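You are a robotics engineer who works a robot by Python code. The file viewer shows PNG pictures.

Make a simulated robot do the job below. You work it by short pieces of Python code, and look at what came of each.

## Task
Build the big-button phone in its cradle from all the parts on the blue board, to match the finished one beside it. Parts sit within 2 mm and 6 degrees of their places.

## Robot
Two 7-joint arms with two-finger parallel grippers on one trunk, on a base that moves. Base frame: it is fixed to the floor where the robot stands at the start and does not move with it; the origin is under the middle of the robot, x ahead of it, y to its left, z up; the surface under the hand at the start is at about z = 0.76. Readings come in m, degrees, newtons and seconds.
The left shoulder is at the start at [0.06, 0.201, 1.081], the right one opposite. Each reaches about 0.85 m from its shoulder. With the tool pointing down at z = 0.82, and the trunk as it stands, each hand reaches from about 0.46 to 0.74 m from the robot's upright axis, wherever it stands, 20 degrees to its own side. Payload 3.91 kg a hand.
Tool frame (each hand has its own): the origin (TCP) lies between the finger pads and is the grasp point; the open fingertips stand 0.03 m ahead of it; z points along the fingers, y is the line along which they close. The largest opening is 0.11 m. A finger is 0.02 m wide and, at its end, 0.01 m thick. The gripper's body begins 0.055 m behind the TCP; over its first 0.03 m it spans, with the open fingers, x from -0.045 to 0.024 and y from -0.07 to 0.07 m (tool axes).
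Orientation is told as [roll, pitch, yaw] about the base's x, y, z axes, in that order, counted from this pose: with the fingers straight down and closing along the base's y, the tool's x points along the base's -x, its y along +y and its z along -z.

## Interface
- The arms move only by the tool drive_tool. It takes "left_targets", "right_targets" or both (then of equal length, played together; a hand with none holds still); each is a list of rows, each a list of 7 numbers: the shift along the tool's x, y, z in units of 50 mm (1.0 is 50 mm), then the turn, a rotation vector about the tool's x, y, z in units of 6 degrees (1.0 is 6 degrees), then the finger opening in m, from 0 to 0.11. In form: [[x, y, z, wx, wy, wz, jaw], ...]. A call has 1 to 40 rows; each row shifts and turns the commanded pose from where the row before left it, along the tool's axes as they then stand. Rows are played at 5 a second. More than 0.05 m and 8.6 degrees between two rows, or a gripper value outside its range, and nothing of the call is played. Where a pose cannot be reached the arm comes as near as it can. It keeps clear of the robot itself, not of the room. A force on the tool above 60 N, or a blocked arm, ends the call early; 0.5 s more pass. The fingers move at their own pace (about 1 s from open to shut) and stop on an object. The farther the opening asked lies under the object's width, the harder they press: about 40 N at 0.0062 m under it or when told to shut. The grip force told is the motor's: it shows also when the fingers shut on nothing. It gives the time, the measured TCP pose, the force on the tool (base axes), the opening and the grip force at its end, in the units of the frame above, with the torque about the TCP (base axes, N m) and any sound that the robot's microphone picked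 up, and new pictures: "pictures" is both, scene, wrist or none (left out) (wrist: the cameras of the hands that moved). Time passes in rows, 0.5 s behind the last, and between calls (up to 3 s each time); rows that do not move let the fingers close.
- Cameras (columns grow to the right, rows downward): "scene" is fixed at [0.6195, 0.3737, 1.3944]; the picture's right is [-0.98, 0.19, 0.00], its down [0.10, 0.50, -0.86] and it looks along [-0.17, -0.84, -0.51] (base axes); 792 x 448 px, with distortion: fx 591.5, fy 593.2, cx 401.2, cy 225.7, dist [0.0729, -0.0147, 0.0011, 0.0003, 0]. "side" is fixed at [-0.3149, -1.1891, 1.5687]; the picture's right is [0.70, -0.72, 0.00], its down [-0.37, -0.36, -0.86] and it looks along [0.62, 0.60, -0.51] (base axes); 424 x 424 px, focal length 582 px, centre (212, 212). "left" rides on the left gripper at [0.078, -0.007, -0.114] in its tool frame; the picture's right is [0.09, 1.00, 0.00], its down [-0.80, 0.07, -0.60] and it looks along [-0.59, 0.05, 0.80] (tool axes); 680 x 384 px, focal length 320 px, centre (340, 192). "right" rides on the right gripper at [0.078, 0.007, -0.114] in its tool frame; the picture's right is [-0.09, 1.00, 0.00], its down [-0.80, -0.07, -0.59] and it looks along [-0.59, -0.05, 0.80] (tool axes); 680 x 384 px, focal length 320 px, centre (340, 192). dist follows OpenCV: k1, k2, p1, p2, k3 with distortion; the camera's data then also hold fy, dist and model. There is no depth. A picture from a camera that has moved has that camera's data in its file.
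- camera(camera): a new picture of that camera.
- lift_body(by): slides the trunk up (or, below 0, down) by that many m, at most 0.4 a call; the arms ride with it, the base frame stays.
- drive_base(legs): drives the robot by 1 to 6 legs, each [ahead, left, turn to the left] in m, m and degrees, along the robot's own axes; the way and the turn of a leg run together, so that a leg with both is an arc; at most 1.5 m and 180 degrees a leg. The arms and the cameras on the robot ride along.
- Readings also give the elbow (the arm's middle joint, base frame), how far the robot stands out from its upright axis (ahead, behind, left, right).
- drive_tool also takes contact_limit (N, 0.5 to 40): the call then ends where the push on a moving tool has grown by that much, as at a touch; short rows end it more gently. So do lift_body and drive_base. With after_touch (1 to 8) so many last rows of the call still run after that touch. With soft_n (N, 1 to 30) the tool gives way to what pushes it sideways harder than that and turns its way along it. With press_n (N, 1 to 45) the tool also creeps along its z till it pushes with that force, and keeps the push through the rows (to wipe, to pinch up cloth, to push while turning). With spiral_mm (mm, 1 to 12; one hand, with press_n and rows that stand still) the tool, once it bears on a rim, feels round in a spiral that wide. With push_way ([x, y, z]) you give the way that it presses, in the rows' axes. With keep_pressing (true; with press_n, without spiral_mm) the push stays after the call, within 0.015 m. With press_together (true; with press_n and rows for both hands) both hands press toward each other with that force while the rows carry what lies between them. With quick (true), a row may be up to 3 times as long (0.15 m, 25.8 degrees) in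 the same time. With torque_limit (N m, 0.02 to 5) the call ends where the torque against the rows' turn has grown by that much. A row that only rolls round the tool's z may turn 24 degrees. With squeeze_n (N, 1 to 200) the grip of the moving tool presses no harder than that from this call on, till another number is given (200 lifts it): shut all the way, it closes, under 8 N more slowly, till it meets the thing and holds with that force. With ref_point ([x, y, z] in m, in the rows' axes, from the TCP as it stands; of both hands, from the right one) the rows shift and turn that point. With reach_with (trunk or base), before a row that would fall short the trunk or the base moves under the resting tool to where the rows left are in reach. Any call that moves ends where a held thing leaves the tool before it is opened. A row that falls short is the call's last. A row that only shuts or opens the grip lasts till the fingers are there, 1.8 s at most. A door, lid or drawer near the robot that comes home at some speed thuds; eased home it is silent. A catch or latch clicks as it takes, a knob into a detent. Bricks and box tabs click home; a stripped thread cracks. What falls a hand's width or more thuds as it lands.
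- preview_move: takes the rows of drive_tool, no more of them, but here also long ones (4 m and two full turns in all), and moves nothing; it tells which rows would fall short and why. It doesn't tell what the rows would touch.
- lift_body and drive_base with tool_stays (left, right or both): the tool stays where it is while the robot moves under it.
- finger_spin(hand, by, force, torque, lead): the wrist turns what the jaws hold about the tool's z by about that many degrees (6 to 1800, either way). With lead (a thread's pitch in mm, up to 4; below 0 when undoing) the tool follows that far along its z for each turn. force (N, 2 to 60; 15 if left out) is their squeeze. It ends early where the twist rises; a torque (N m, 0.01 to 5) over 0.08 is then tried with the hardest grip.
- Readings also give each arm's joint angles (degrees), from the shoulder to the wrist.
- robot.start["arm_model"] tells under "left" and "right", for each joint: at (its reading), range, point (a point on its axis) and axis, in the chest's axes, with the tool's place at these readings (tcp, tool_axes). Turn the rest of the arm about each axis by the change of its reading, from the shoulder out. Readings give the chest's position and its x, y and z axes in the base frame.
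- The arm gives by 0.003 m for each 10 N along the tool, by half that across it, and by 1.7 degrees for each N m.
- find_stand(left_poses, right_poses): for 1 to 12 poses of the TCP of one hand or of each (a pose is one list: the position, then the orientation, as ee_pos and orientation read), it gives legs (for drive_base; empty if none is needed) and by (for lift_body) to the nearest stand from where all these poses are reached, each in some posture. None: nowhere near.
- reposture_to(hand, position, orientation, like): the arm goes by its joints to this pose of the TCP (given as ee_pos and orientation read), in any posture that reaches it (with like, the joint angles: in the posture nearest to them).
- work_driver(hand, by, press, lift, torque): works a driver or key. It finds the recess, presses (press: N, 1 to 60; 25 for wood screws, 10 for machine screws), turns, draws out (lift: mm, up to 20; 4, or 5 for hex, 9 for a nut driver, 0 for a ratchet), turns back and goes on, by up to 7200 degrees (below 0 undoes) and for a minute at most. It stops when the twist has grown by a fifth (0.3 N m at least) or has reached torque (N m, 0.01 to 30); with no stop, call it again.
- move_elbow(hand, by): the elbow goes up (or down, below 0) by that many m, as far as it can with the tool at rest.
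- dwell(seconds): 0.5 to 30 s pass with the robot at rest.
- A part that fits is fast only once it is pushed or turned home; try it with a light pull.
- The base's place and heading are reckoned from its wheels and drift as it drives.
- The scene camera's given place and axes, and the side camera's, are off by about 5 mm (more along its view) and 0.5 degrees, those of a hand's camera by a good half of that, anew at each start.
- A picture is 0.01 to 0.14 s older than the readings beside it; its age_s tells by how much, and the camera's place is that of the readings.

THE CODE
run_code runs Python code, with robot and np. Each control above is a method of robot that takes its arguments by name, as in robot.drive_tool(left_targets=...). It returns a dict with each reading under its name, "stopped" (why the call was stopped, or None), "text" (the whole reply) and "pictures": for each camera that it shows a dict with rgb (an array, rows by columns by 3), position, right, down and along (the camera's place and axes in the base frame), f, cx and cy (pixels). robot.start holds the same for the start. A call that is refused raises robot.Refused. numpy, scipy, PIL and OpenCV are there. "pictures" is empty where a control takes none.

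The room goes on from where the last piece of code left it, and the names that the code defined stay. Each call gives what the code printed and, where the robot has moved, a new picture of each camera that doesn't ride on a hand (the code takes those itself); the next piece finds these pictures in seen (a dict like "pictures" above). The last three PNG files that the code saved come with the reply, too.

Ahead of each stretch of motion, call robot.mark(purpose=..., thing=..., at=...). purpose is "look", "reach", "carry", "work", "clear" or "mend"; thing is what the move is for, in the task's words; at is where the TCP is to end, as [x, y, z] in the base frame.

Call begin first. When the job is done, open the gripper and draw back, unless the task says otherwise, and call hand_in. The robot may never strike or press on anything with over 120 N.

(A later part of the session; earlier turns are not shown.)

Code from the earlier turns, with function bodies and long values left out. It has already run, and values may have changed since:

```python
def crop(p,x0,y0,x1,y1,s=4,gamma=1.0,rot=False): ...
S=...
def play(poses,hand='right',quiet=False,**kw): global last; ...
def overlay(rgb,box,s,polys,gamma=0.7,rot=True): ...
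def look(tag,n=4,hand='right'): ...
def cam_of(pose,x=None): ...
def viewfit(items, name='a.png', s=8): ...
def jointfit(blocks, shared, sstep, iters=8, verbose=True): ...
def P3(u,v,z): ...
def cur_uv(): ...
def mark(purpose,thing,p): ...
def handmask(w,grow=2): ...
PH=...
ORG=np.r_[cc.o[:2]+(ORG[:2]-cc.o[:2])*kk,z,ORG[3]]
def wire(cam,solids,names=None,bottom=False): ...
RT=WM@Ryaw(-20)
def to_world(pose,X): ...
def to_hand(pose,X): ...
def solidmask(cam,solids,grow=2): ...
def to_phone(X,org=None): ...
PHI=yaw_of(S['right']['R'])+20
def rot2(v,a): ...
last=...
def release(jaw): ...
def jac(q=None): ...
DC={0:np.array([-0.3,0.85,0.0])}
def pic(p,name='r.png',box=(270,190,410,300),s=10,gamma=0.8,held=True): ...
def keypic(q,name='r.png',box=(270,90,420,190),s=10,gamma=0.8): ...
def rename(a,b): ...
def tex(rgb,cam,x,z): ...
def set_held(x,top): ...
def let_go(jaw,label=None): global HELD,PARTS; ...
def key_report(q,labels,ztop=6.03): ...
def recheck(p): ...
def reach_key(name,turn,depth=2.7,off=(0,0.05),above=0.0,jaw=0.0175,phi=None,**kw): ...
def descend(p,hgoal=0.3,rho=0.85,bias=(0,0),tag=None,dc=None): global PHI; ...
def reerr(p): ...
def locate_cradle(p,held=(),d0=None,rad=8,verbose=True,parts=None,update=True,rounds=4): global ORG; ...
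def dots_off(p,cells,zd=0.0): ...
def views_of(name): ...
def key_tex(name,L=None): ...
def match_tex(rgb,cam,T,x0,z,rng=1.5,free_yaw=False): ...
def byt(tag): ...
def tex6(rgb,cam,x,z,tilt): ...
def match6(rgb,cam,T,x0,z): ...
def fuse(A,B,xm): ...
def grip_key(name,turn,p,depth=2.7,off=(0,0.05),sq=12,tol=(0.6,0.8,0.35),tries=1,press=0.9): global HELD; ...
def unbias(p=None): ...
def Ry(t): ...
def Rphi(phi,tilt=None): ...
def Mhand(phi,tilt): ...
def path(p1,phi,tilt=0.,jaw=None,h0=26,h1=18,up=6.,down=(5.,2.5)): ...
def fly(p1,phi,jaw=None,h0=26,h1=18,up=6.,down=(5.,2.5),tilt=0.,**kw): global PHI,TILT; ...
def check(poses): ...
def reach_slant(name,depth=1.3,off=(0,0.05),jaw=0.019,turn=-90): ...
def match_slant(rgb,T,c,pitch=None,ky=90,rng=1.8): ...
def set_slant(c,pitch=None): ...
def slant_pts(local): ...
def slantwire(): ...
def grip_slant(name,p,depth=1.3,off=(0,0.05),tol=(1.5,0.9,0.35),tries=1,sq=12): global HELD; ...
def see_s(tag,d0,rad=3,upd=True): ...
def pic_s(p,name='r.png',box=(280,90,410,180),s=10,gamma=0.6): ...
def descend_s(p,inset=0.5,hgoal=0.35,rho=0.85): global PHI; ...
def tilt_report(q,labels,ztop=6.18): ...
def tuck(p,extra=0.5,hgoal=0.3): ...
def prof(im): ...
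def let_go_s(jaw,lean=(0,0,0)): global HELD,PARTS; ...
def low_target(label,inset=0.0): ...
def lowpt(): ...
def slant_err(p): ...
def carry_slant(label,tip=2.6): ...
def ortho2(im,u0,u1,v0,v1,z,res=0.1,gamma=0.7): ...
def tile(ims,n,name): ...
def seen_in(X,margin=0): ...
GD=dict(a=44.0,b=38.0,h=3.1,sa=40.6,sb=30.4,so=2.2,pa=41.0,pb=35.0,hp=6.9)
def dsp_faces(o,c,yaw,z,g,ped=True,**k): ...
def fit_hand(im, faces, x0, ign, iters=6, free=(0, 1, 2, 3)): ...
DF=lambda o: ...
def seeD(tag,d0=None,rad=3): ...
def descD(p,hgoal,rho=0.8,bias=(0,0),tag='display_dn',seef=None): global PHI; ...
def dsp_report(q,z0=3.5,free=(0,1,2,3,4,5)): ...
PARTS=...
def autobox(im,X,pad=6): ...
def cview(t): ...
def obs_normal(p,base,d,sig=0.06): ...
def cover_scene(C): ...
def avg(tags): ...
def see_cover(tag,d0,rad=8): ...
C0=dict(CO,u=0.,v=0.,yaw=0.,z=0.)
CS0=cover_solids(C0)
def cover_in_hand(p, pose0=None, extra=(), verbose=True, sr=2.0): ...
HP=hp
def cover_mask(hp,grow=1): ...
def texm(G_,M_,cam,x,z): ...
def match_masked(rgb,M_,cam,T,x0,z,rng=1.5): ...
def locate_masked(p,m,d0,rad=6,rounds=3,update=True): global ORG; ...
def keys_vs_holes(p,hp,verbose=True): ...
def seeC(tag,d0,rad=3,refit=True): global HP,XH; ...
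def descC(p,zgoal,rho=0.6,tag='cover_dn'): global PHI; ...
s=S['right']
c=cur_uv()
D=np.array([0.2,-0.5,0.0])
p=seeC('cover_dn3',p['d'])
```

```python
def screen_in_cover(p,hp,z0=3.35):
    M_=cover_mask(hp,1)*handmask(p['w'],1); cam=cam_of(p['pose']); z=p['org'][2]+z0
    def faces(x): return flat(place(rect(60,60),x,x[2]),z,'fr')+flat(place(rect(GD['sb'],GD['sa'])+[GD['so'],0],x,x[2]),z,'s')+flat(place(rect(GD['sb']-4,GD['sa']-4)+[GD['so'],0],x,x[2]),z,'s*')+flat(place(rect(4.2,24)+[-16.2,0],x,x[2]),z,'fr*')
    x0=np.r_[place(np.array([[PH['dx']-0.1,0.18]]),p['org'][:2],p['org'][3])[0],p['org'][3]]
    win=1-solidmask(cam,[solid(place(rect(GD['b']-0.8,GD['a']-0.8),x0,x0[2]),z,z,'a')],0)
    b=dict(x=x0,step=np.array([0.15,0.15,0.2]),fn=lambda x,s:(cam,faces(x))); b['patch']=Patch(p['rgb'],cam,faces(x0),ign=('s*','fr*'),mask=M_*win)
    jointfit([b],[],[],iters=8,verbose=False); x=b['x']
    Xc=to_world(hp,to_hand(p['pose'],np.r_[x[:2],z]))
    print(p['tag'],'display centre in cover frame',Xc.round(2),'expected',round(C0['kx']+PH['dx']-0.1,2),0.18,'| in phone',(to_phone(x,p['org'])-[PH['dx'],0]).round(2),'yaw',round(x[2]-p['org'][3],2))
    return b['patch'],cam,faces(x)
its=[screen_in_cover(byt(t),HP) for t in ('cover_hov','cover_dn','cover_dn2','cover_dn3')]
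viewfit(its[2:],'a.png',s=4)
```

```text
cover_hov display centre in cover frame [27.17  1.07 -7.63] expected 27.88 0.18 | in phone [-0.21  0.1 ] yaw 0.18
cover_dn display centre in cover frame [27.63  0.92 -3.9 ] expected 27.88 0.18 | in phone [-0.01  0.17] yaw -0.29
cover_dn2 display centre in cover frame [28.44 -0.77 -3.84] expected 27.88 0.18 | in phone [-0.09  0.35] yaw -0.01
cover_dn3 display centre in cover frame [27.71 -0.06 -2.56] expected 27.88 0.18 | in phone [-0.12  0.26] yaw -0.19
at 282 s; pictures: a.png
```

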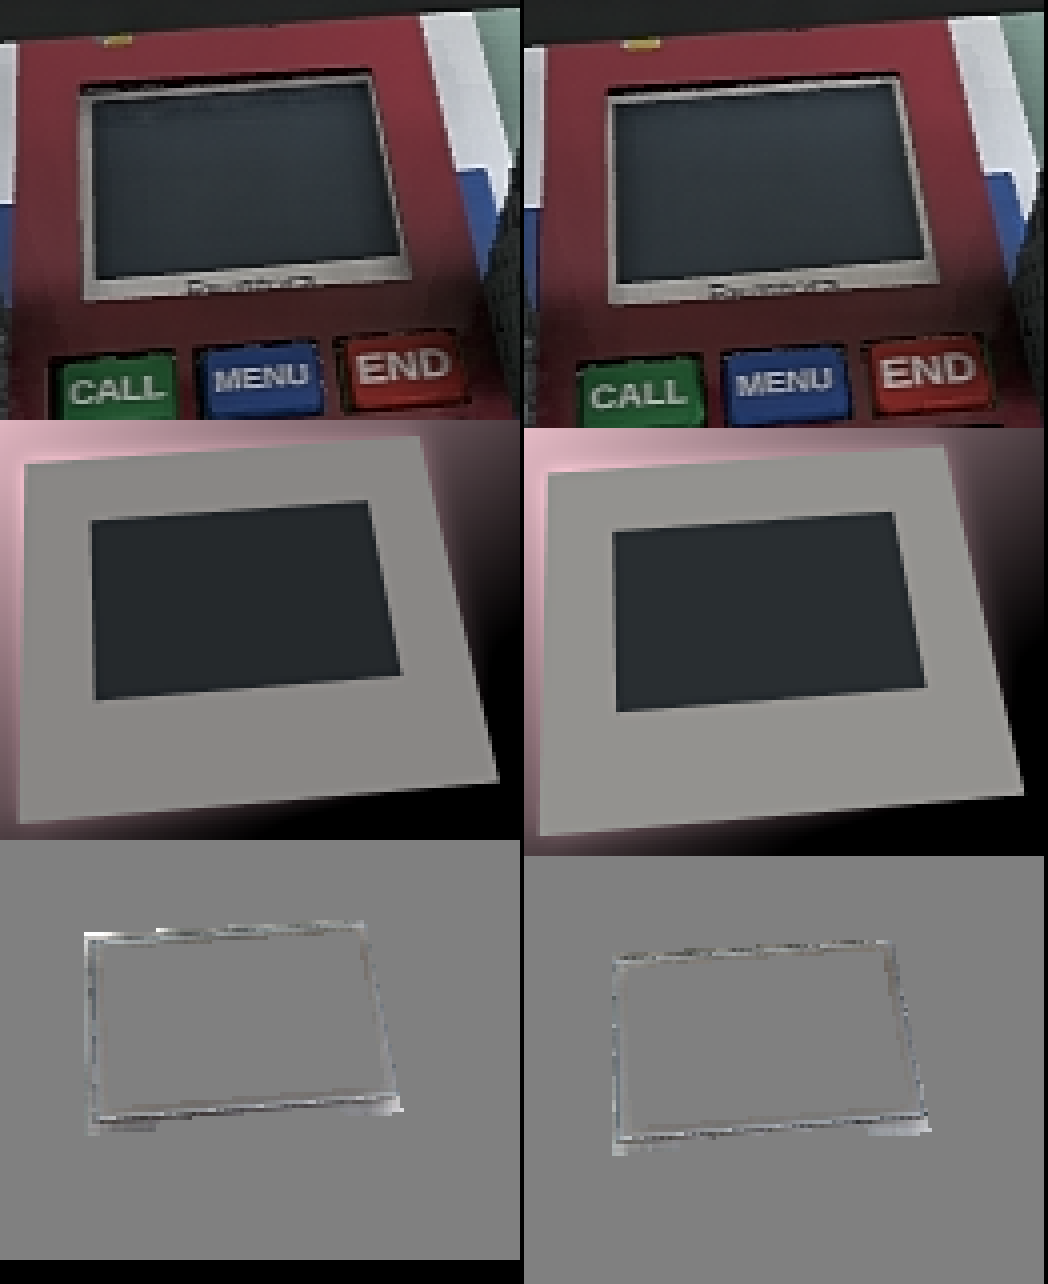

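```python
mark('clear','front cover',P3(*cur_uv()))
r=release(0.065)
def sounds(r): return [l for l in r['text'].split('\n') if any(w in l.lower() for w in ('sound','click','heard','thud'))]
print(sounds(r))
def cover_pose(p,hp0,d0,rad=3):
    locate_masked(p,cover_mask(hp0,2),d0,rad)
    keys=[dict(s,poly=s['poly']+[C0['kx'],0],z0=-1.3,z1=s['z1']+0.73-ZC) for s in PARTS if s['name'] in('cap','capB','capG','capR','cap*','capB*','capG*','capR*')]
    dsp=[dict(s,poly=s['poly']+[C0['kx'],0],z0=s['z0']-ZC,z1=s['z1']-ZC) for s in PARTS if s['name'] in('dsp','scr')]
    hp,x=cover_in_hand(p,hp0,extra=dsp+keys,verbose=False); hp,x=cover_in_hand(p,hp,extra=dsp+keys)
    W=lambda X:to_world(p['pose'],to_hand(hp,X))
    print('   cover top above ORG: near-left %.2f near-right %.2f far-left %.2f far-right %.2f'%tuple(W([a,b,0])[2]-ORG[2] for a,b in((-60,27),(-60,-27),(55,27),(55,-27))),'centre in phone',to_phone(W([0,0,0])).round(2))
    return hp
ZC=5.1
q=look('cover_rel')
hpq=cover_pose(q,(HP[0]+[0,0,0.7],RT.copy()),p['d'])
keys_vs_holes(q,hpq)
crop(q,200,0,480,240,6,0.8,True).save('a.png')
```

```text
t 283.4 pos [ 0.2767 -0.3742  0.8099] err mm [-1.   2.   2.8] ori [0.1, 0.0, -21.3] F [-0.1, -0.5, 0.1] w 0.065 g 0.1 | stop: None ["right joints allow a turn about the tool's z of: [300.0, -220.0]"]
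[]
cover_rel true [ 389.64 -255.23  808.52] dev [ 0.01  3.31  1.43 -0.08 -0.22  0.12] phone [ 0.16 -1.07 -0.1 ] ncc 0.61 cost 0.48 TCP above ORG 30.84
cover_rel cover in hand [ -1.02  -0.46 -25.96] yaw,roll,pitch [-0.03  0.12 -0.17] cost 0.69
   cover top above ORG: near-left 4.44 near-right 4.41 far-left 5.29 far-right 5.27 centre in phone [27.94  0.68]
    CALL  0.34  0.36 z 3.21 c0.97 | MENU  0.19  0.12 z 3.22 c0.93 |  END  0.00 -0.08 z 3.23 c0.94
       1 -0.11  0.32 z 3.31 c0.97 |    2  0.18 -0.01 z 3.32 c0.97 |    3  0.13 -0.16 z 3.32 c0.97
       4  0.15  0.33 z 3.40 c0.97 |    5 -0.01 -0.30 z 3.41 c0.96 |    6 -0.14 -0.05 z 3.42 c0.98
       7  0.47  0.13 z 3.49 c0.95 |    8 -0.10  0.23 z 3.50 c0.98 |    9 -0.13  0.16 z 3.51 c0.98
       *  0.10  0.35 z 3.59 c0.96 |    0 -0.14  0.07 z 3.60 c0.96 |    # -0.05  0.05 z 3.60 c0.92
   keypad relative to holes: shift [0.06 0.1 ] yaw -0.20 range u -0.14 0.47 v -0.3 0.36 key tops above underside 3.21 3.6
at 283 s; pictures: scene, side, a.png
```

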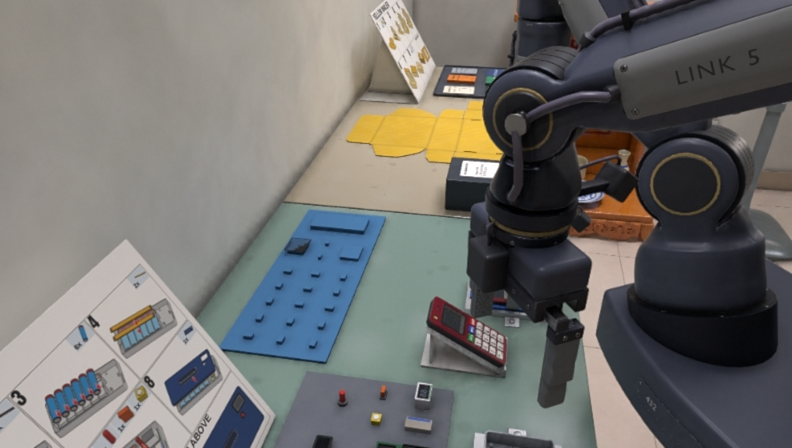

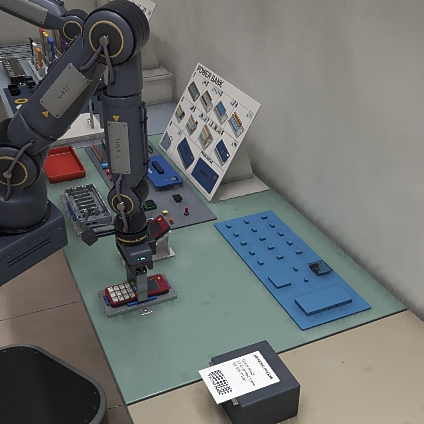

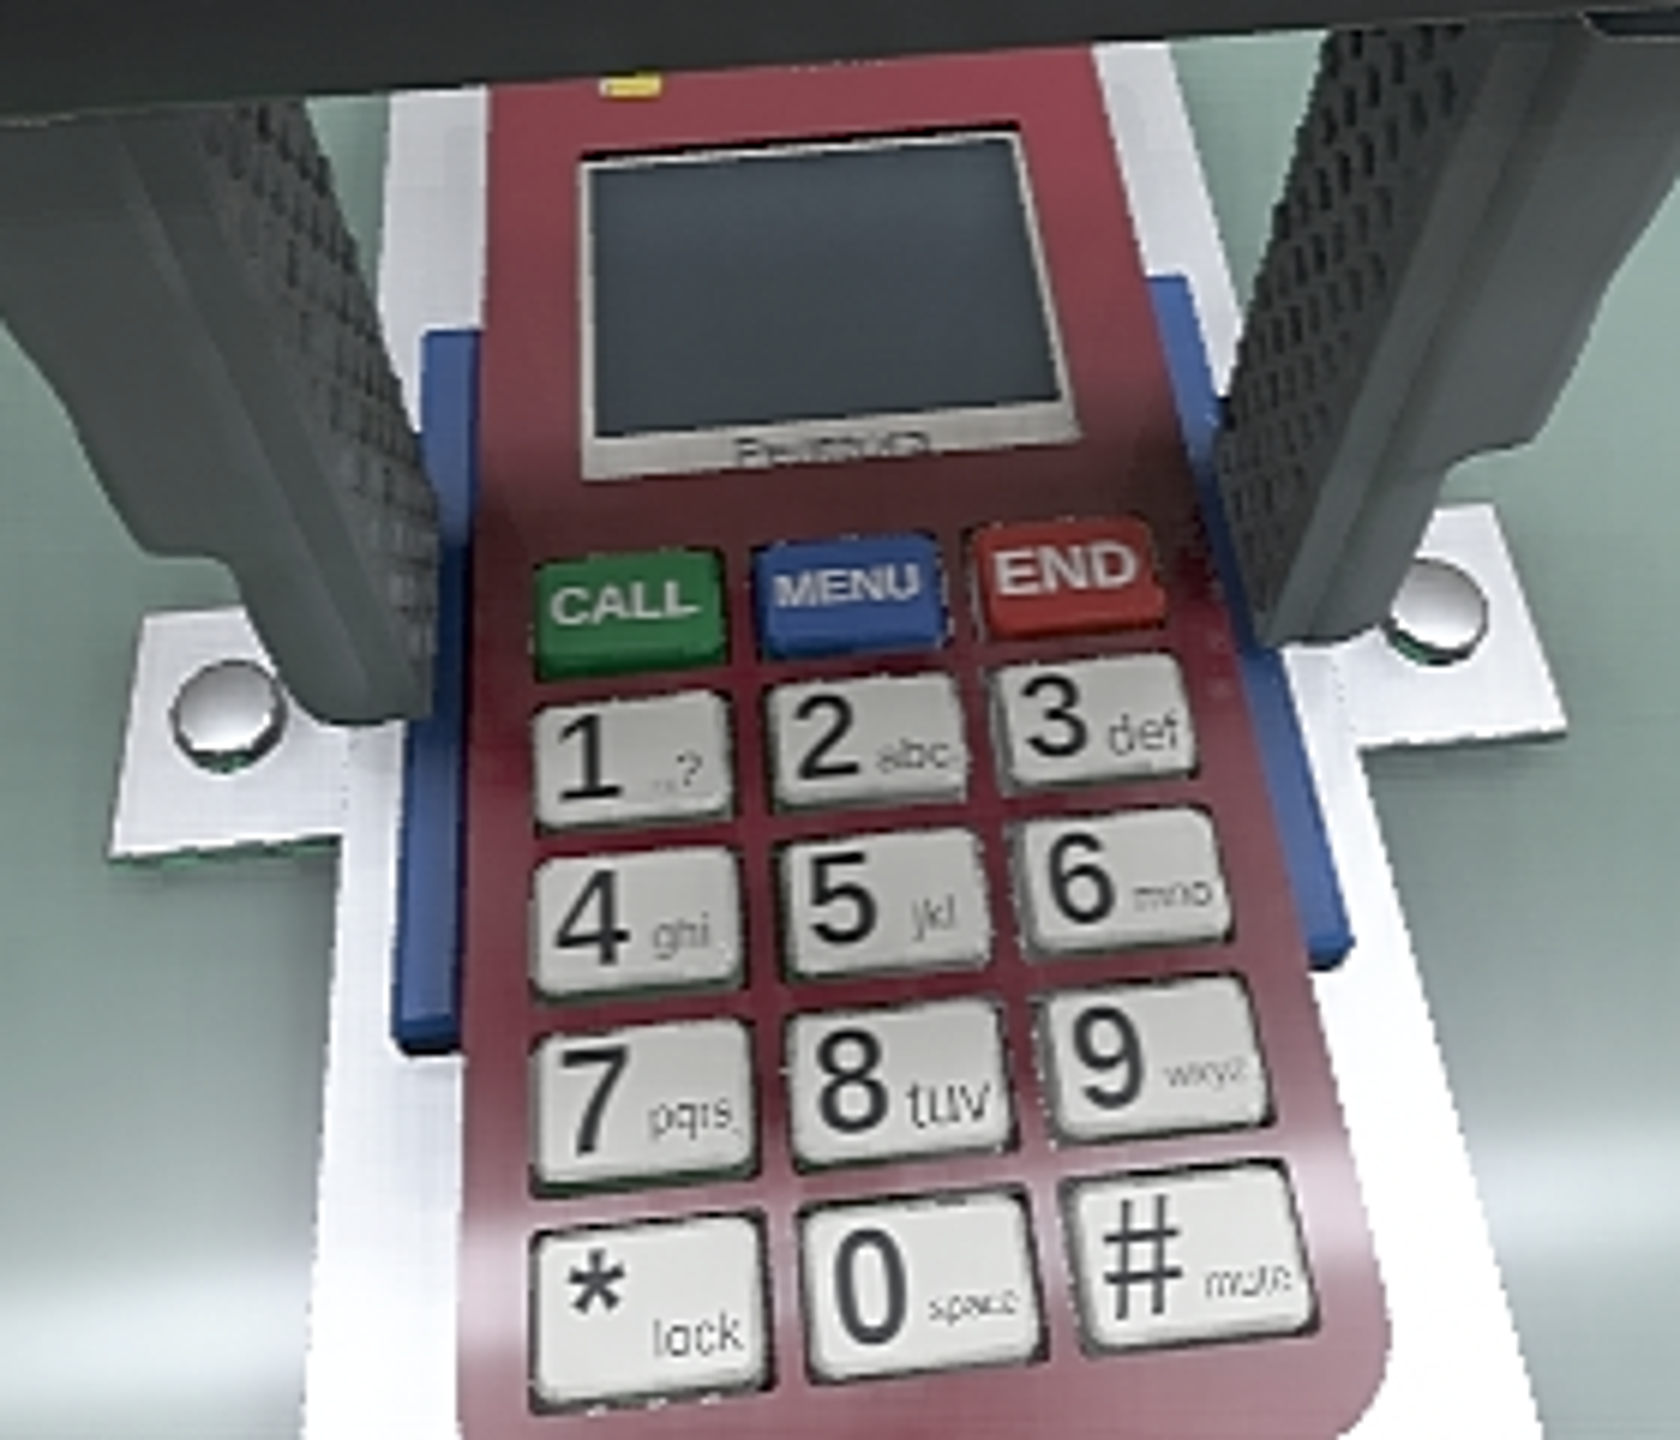

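```python
hq=hpq; Wc=lambda X:to_world(q['pose'],to_hand(hq,X))
DC[0]=np.array([-0.15,3.05,2.0])
pp=Wc([13.0,0,0]); pp[2]=ORG[2]+4.9+29.15
mark('work','front cover',P3(*pp))
s=S['right']; c=cur_uv(); g=pp-DC[0]; R=s['R']
pts=[(c+[0,0,4.5],0.065),(np.r_[c[:2]+0.35*(g-c)[:2],g[2]+4.0],0.049),(np.r_[c[:2]+0.85*(g-c)[:2],g[2]+3.8],0.049),(g+[0,0,2.6],0.049),(g+[0,0,1.0],0.049)]
r=play([(P3(*x),R,j) for x,j in pts],squeeze_n=200)
p=look('cover_press0'); hp1=cover_pose(p,(np.array([13.,0,30.2]),RT.copy()),DC[0],rad=6)
crop(p,200,0,480,240,6,0.8,True).save('a.png')
```

```text
t 284.5 pos [ 0.2892 -0.3769  0.8152] err mm [0.2 4.  4.5] ori [0.2, 0.0, -21.4] F [-2.3, -0.5, 4.2] w 0.0591 g 39.8 | stop: None ["right joints allow a turn about the tool's z of: [290.0, -210.0]"]
cover_press0 true [ 401.26 -256.16  814.7 ] dev [-0.62  2.88  3.97  0.09 -0.19  0.1 ] phone [ 0.71 -1.3  -0.29] ncc 0.67 cost 0.50 TCP above ORG 37.02
cover_press0 cover in hand [-13.04   0.02 -30.4 ] yaw,roll,pitch [0.15 0.2  0.08] cost 0.61
   cover top above ORG: near-left 6.77 near-right 6.58 far-left 6.65 far-right 6.46 centre in phone [26.89  0.84]
at 285 s; pictures: scene, side, a.png
```

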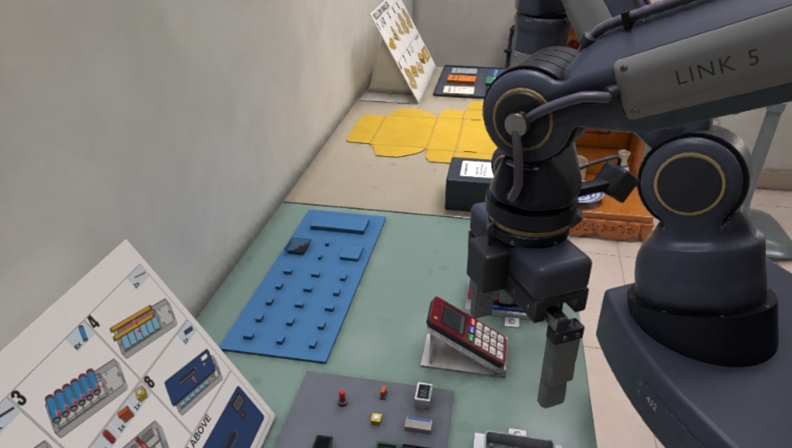

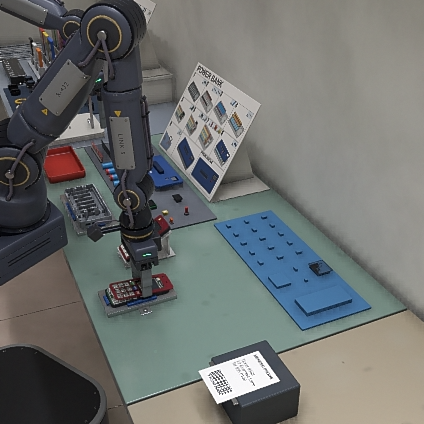

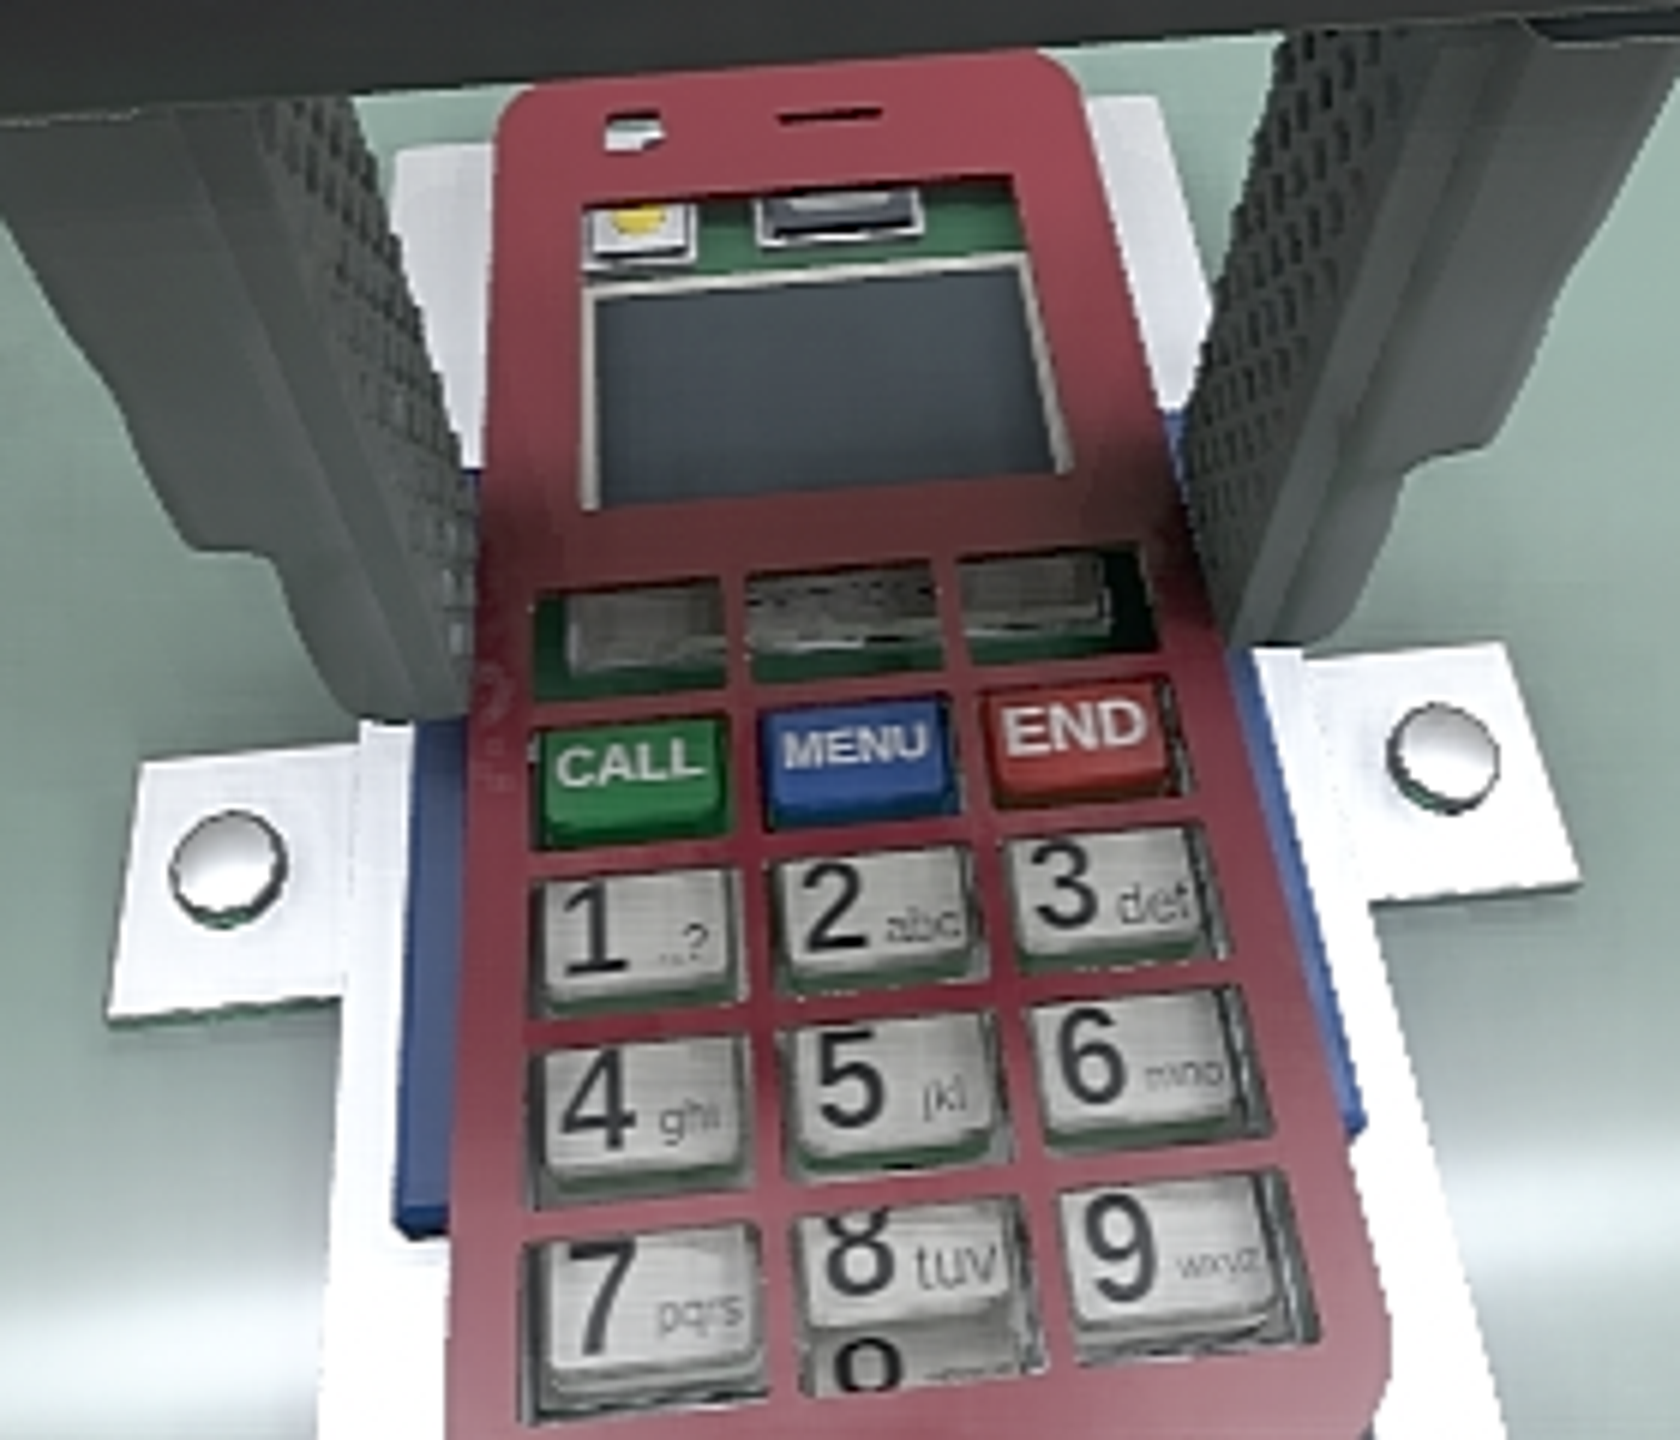

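```python
print(last['text'])
pm=look('mishap0',n=8)
crop(pm,230,0,450,120,9,0.7,True).save('a.png')
crop(pm,0,0,680,300,2,0.8,True).save('b.png')
sd=[robot.camera(camera='side')['pictures']['side']['rgb'].astype(float) for i in range(8)]
SD={'rgb':np.mean(sd,0).astype(np.uint8)}; crop(SD,92,262,184,322,18,0.7).save('c.png')
```

```text
clock: 284.5
left_ee_pos: [0.4398, 0.0, 1.0438]
left_orientation: [0.1, 0.2, 10.1]
left_contact_force: [0.2, -0.1, 0.8]
left_torque: [0.06, -0.03, 0.0]
left_width: 0.11
left_grip_force: 0.0
left_joint angles: [-45.7, 37.8, 0.1, 93.2, -15.4, 64.6, 54.3]
left_elbow: [0.239, 0.1964, 1.3859]
right_ee_pos: [0.2892, -0.3769, 0.8152]
right_orientation: [0.2, 0.0, -21.4]
right_contact_force: [-2.3, -0.5, 4.2]
right_torque: [-0.02, 0.01, -0.01]
right_width: 0.0591
right_grip_force: 39.8
right_joint angles: [51.0, 24.3, -18.7, 135.9, -1.5, 2.4, -34.1]
right_elbow: [0.2797, -0.3655, 1.3333]
right joints allow a turn about the tool's z of: [290.0, -210.0]
trunk travel left (down, up): [-0.525, 0.065]
robot x, y, heading: [0.0623, 0.0074, 10.1]
stands out: [0.422, 0.287, 0.298, 0.487]
chest position: [0.0635, 0.0094, 1.0816]
chest axes: [[0.9847, 0.1744, -0.0009], [-0.1744, 0.9847, 0.001], [0.0011, -0.0008, 1.0]]
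at 285 s; pictures: a.png, b.png, c.png
```

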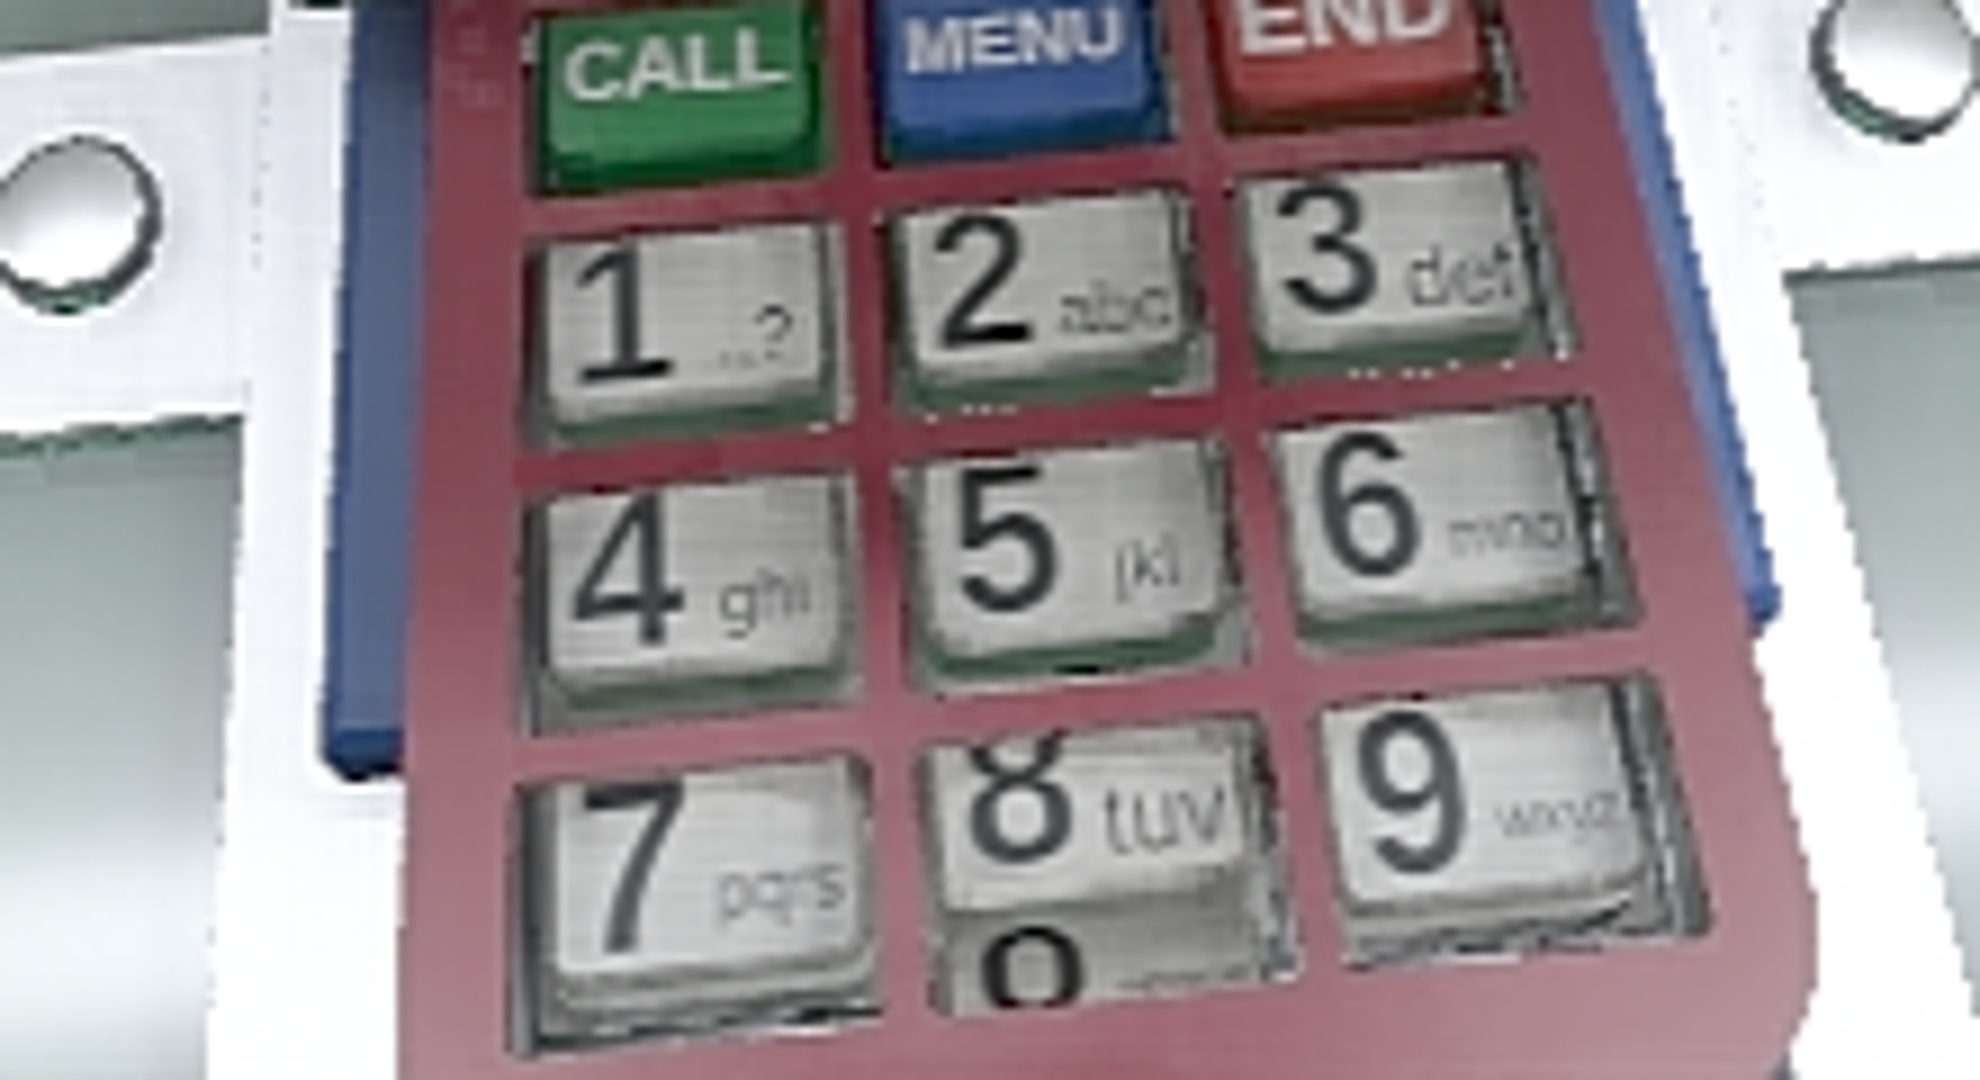

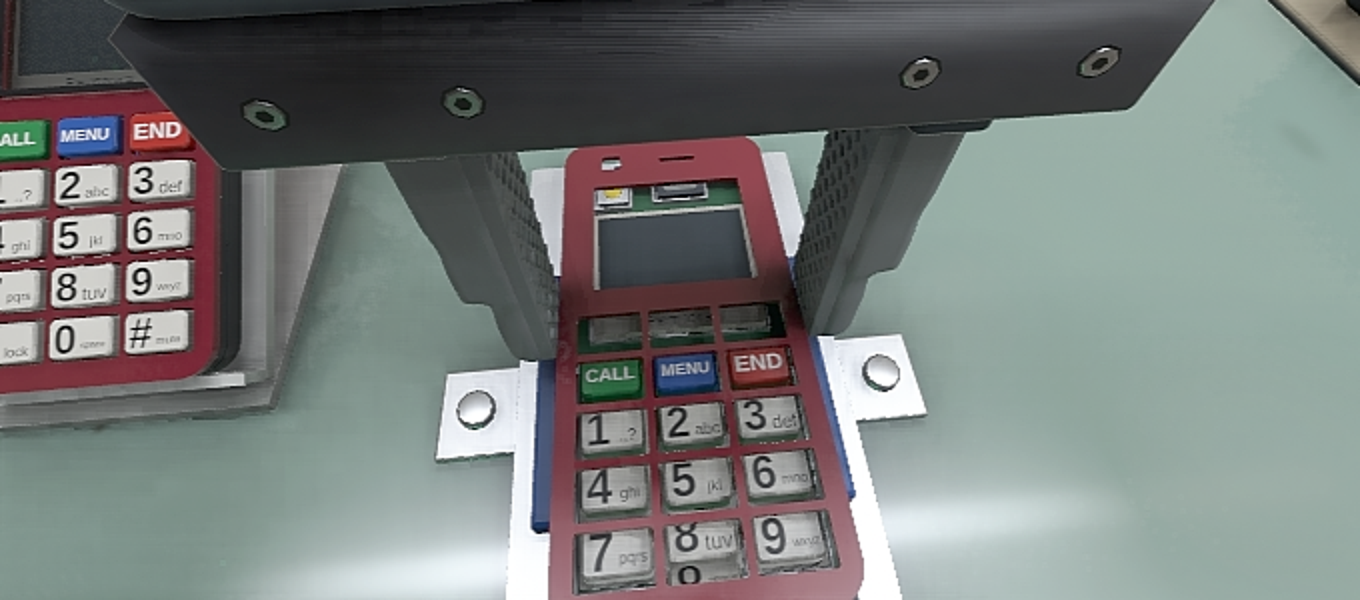

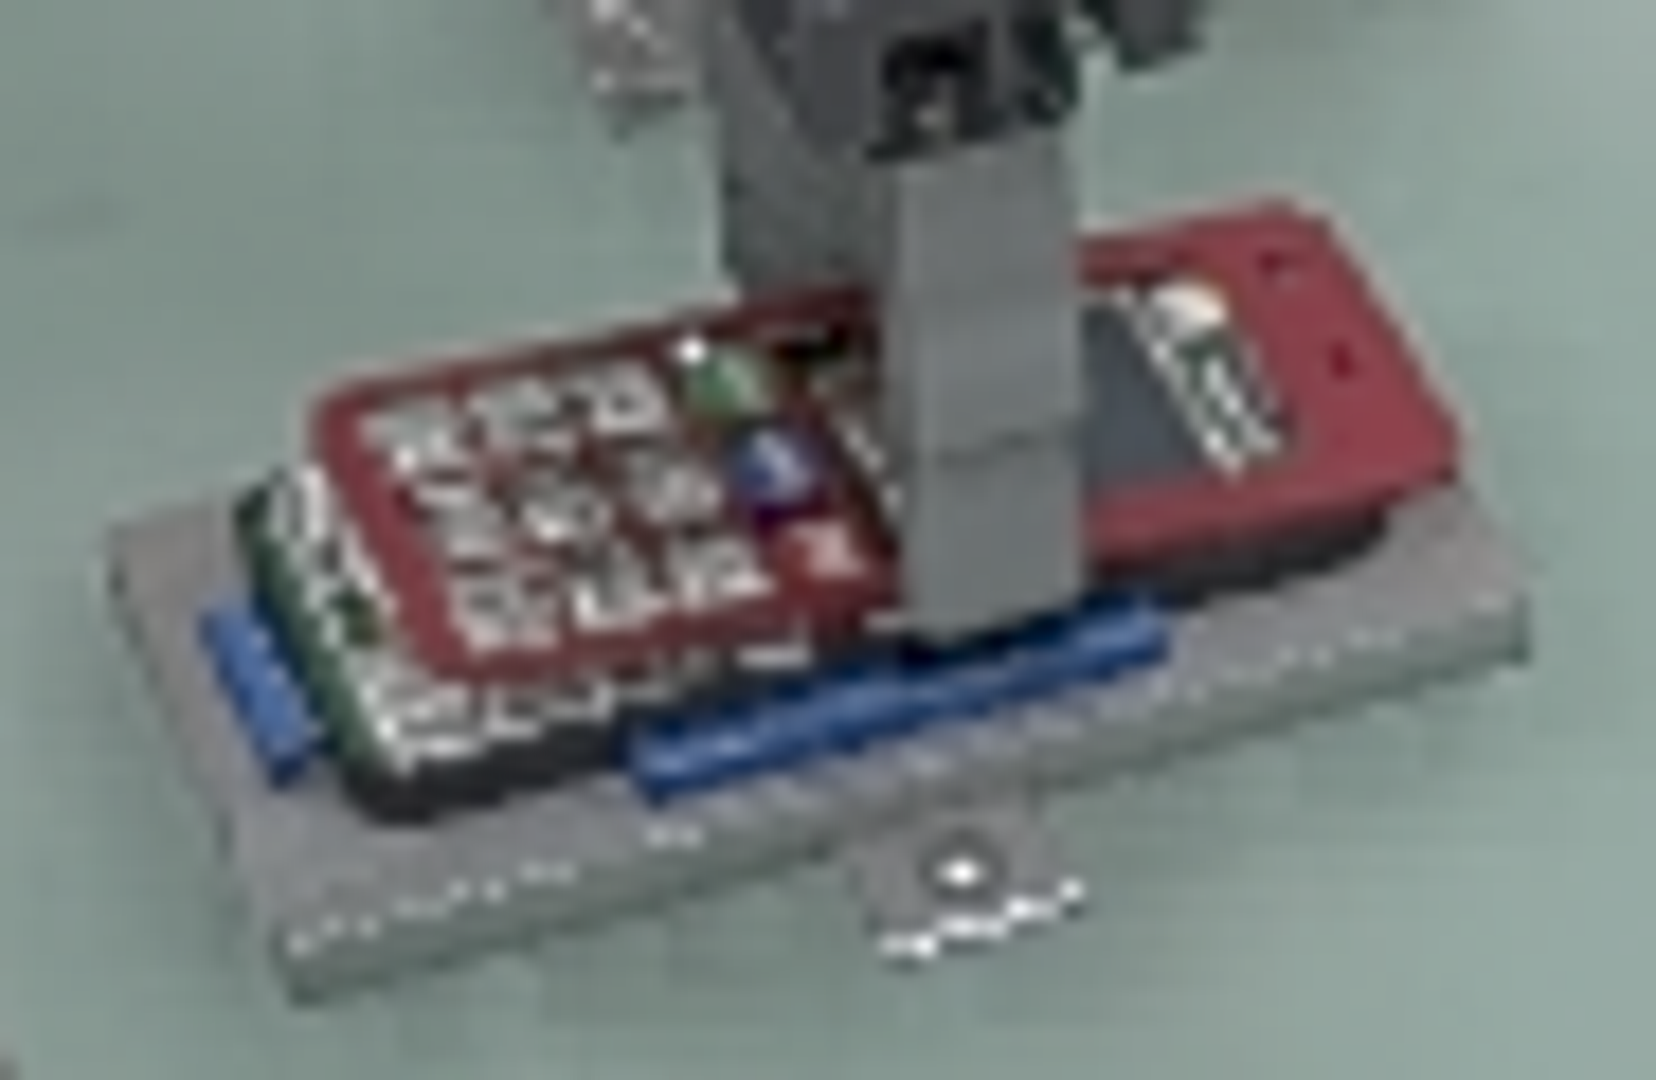

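```python
best=None
for x0 in (3.,4.,5.):
    for z0 in (26.5,27.5):
        hp_,x_=cover_in_hand(pm,(np.array([x0,0,z0]),RT.copy()),verbose=False); c_=pm['cv'].fitcol(cam_of(hp_),CS0)
        print(x0,z0,x_.round(2),round(c_,3))
        if best is None or c_<best[0]: best=(c_,hp_,x_)
HP,XH=cover_in_hand(pm,best[1])
overlay(pm['rgb'],(200,0,480,240),6,wire(cam_of(HP),CS0[:1]),0.8).save('a.png')
```

```text
3.0 26.5 [ -2.32  -0.08 -27.85  -0.21  -0.43   3.13] 0.688
3.0 27.5 [ -2.76  -0.14 -27.14  -0.6   -1.23   0.98] 0.745
4.0 26.5 [ -4.26  -0.01 -27.77  -0.36  -1.5    1.89] 0.948
4.0 27.5 [ -4.18  -0.03 -28.    -0.36  -0.6    1.88] 0.964
5.0 26.5 [ -4.86  -0.12 -27.4   -0.44  -0.72   1.64] 0.934
5.0 27.5 [ -4.75  -0.07 -27.69  -0.46  -0.52   1.5 ] 0.945
mishap0 cover in hand [ -1.82   0.02 -28.72] yaw,roll,pitch [-0.01  0.15  4.45] cost 0.59
at 285 s; pictures: a.png
```

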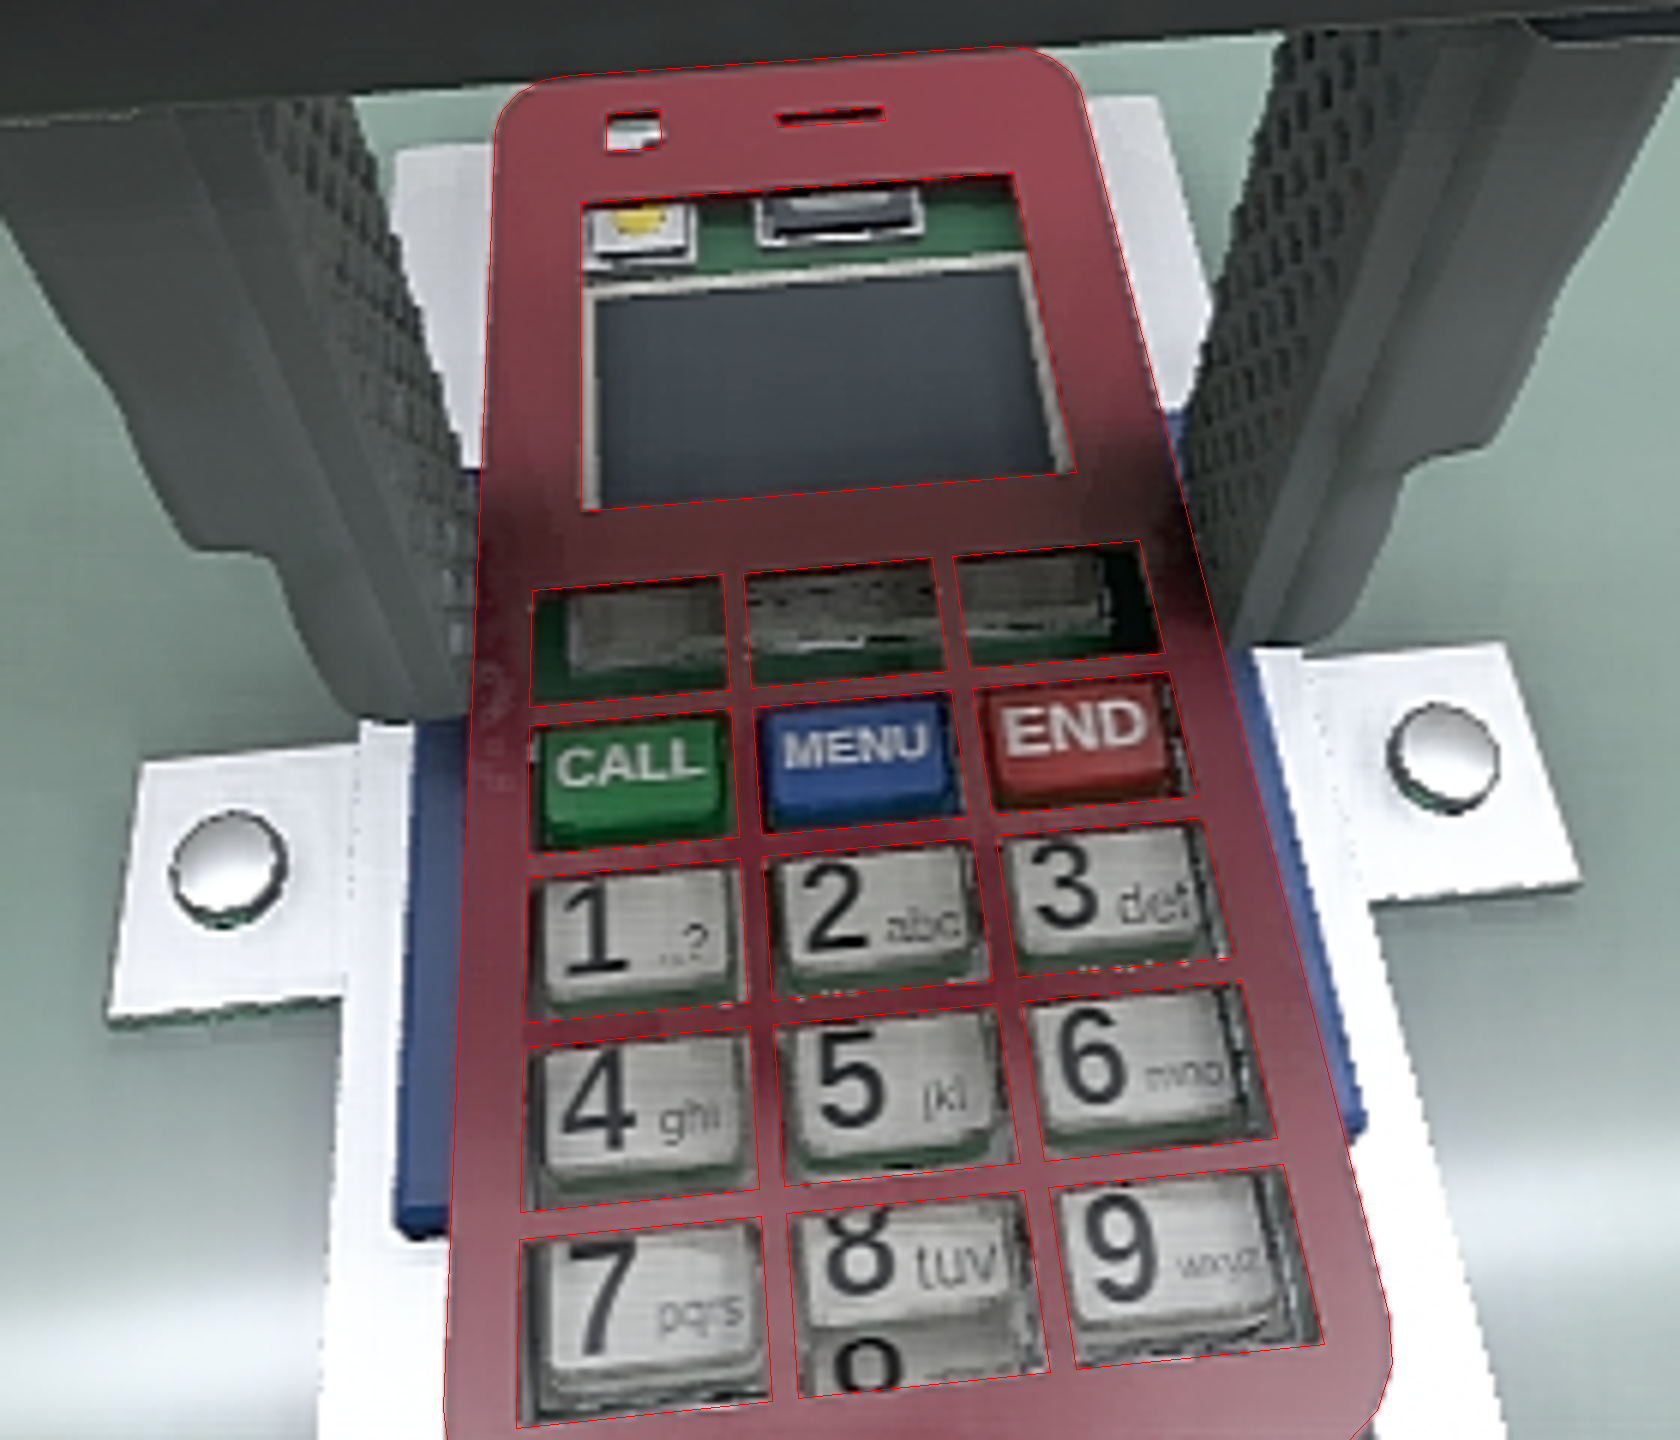

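```python
s=S['right']; c=cur_uv(); R=s['R']; j=s['jaw']
mark('mend','front cover',P3(*(c+[-11.5,0,12])))
pts=[(-0.8,0,0.6),(-1.6,0,1.8),(-2.3,0,3.8),(-3.0,0,7.0),(-6.5,0,10.5),(-11.5,0,12)]
r=play([(P3(*(c+np.array(d))),R,j) for d in pts],squeeze_n=14); print(sounds(r))
pm=look('mishap1',n=6)
HP,XH=cover_in_hand(pm,HP); HP,XH=cover_in_hand(pm,HP)
locate_masked(pm,cover_mask(HP),DC[0],rad=6)
crop(pm,200,0,480,240,6,0.8,True).save('a.png')
```

```text
t 286.4 pos [ 0.2783 -0.3725  0.8251] err mm [0.1 4.4 2.4] ori [0.2, 0.2, -21.3] F [-0.8, 0.3, 0.5] w 0.0596 g 16.3 | stop: None ["right joints allow a turn about the tool's z of: [290.0, -210.0]"]
[]
mishap1 cover in hand [ -1.85   0.07 -28.86] yaw,roll,pitch [0.05 0.25 4.53] cost 0.66
mishap1 cover in hand [ -1.87   0.07 -28.82] yaw,roll,pitch [0.05 0.2  4.55] cost 0.66
mishap1 true [ 389.82 -255.02  823.92] dev [-0.56  4.02  1.18  0.01 -0.14  0.04] phone [ 0.58 -0.74 -0.06] ncc 0.64 cost 0.52 TCP above ORG 46.23
at 286 s; pictures: scene, side, a.png
```

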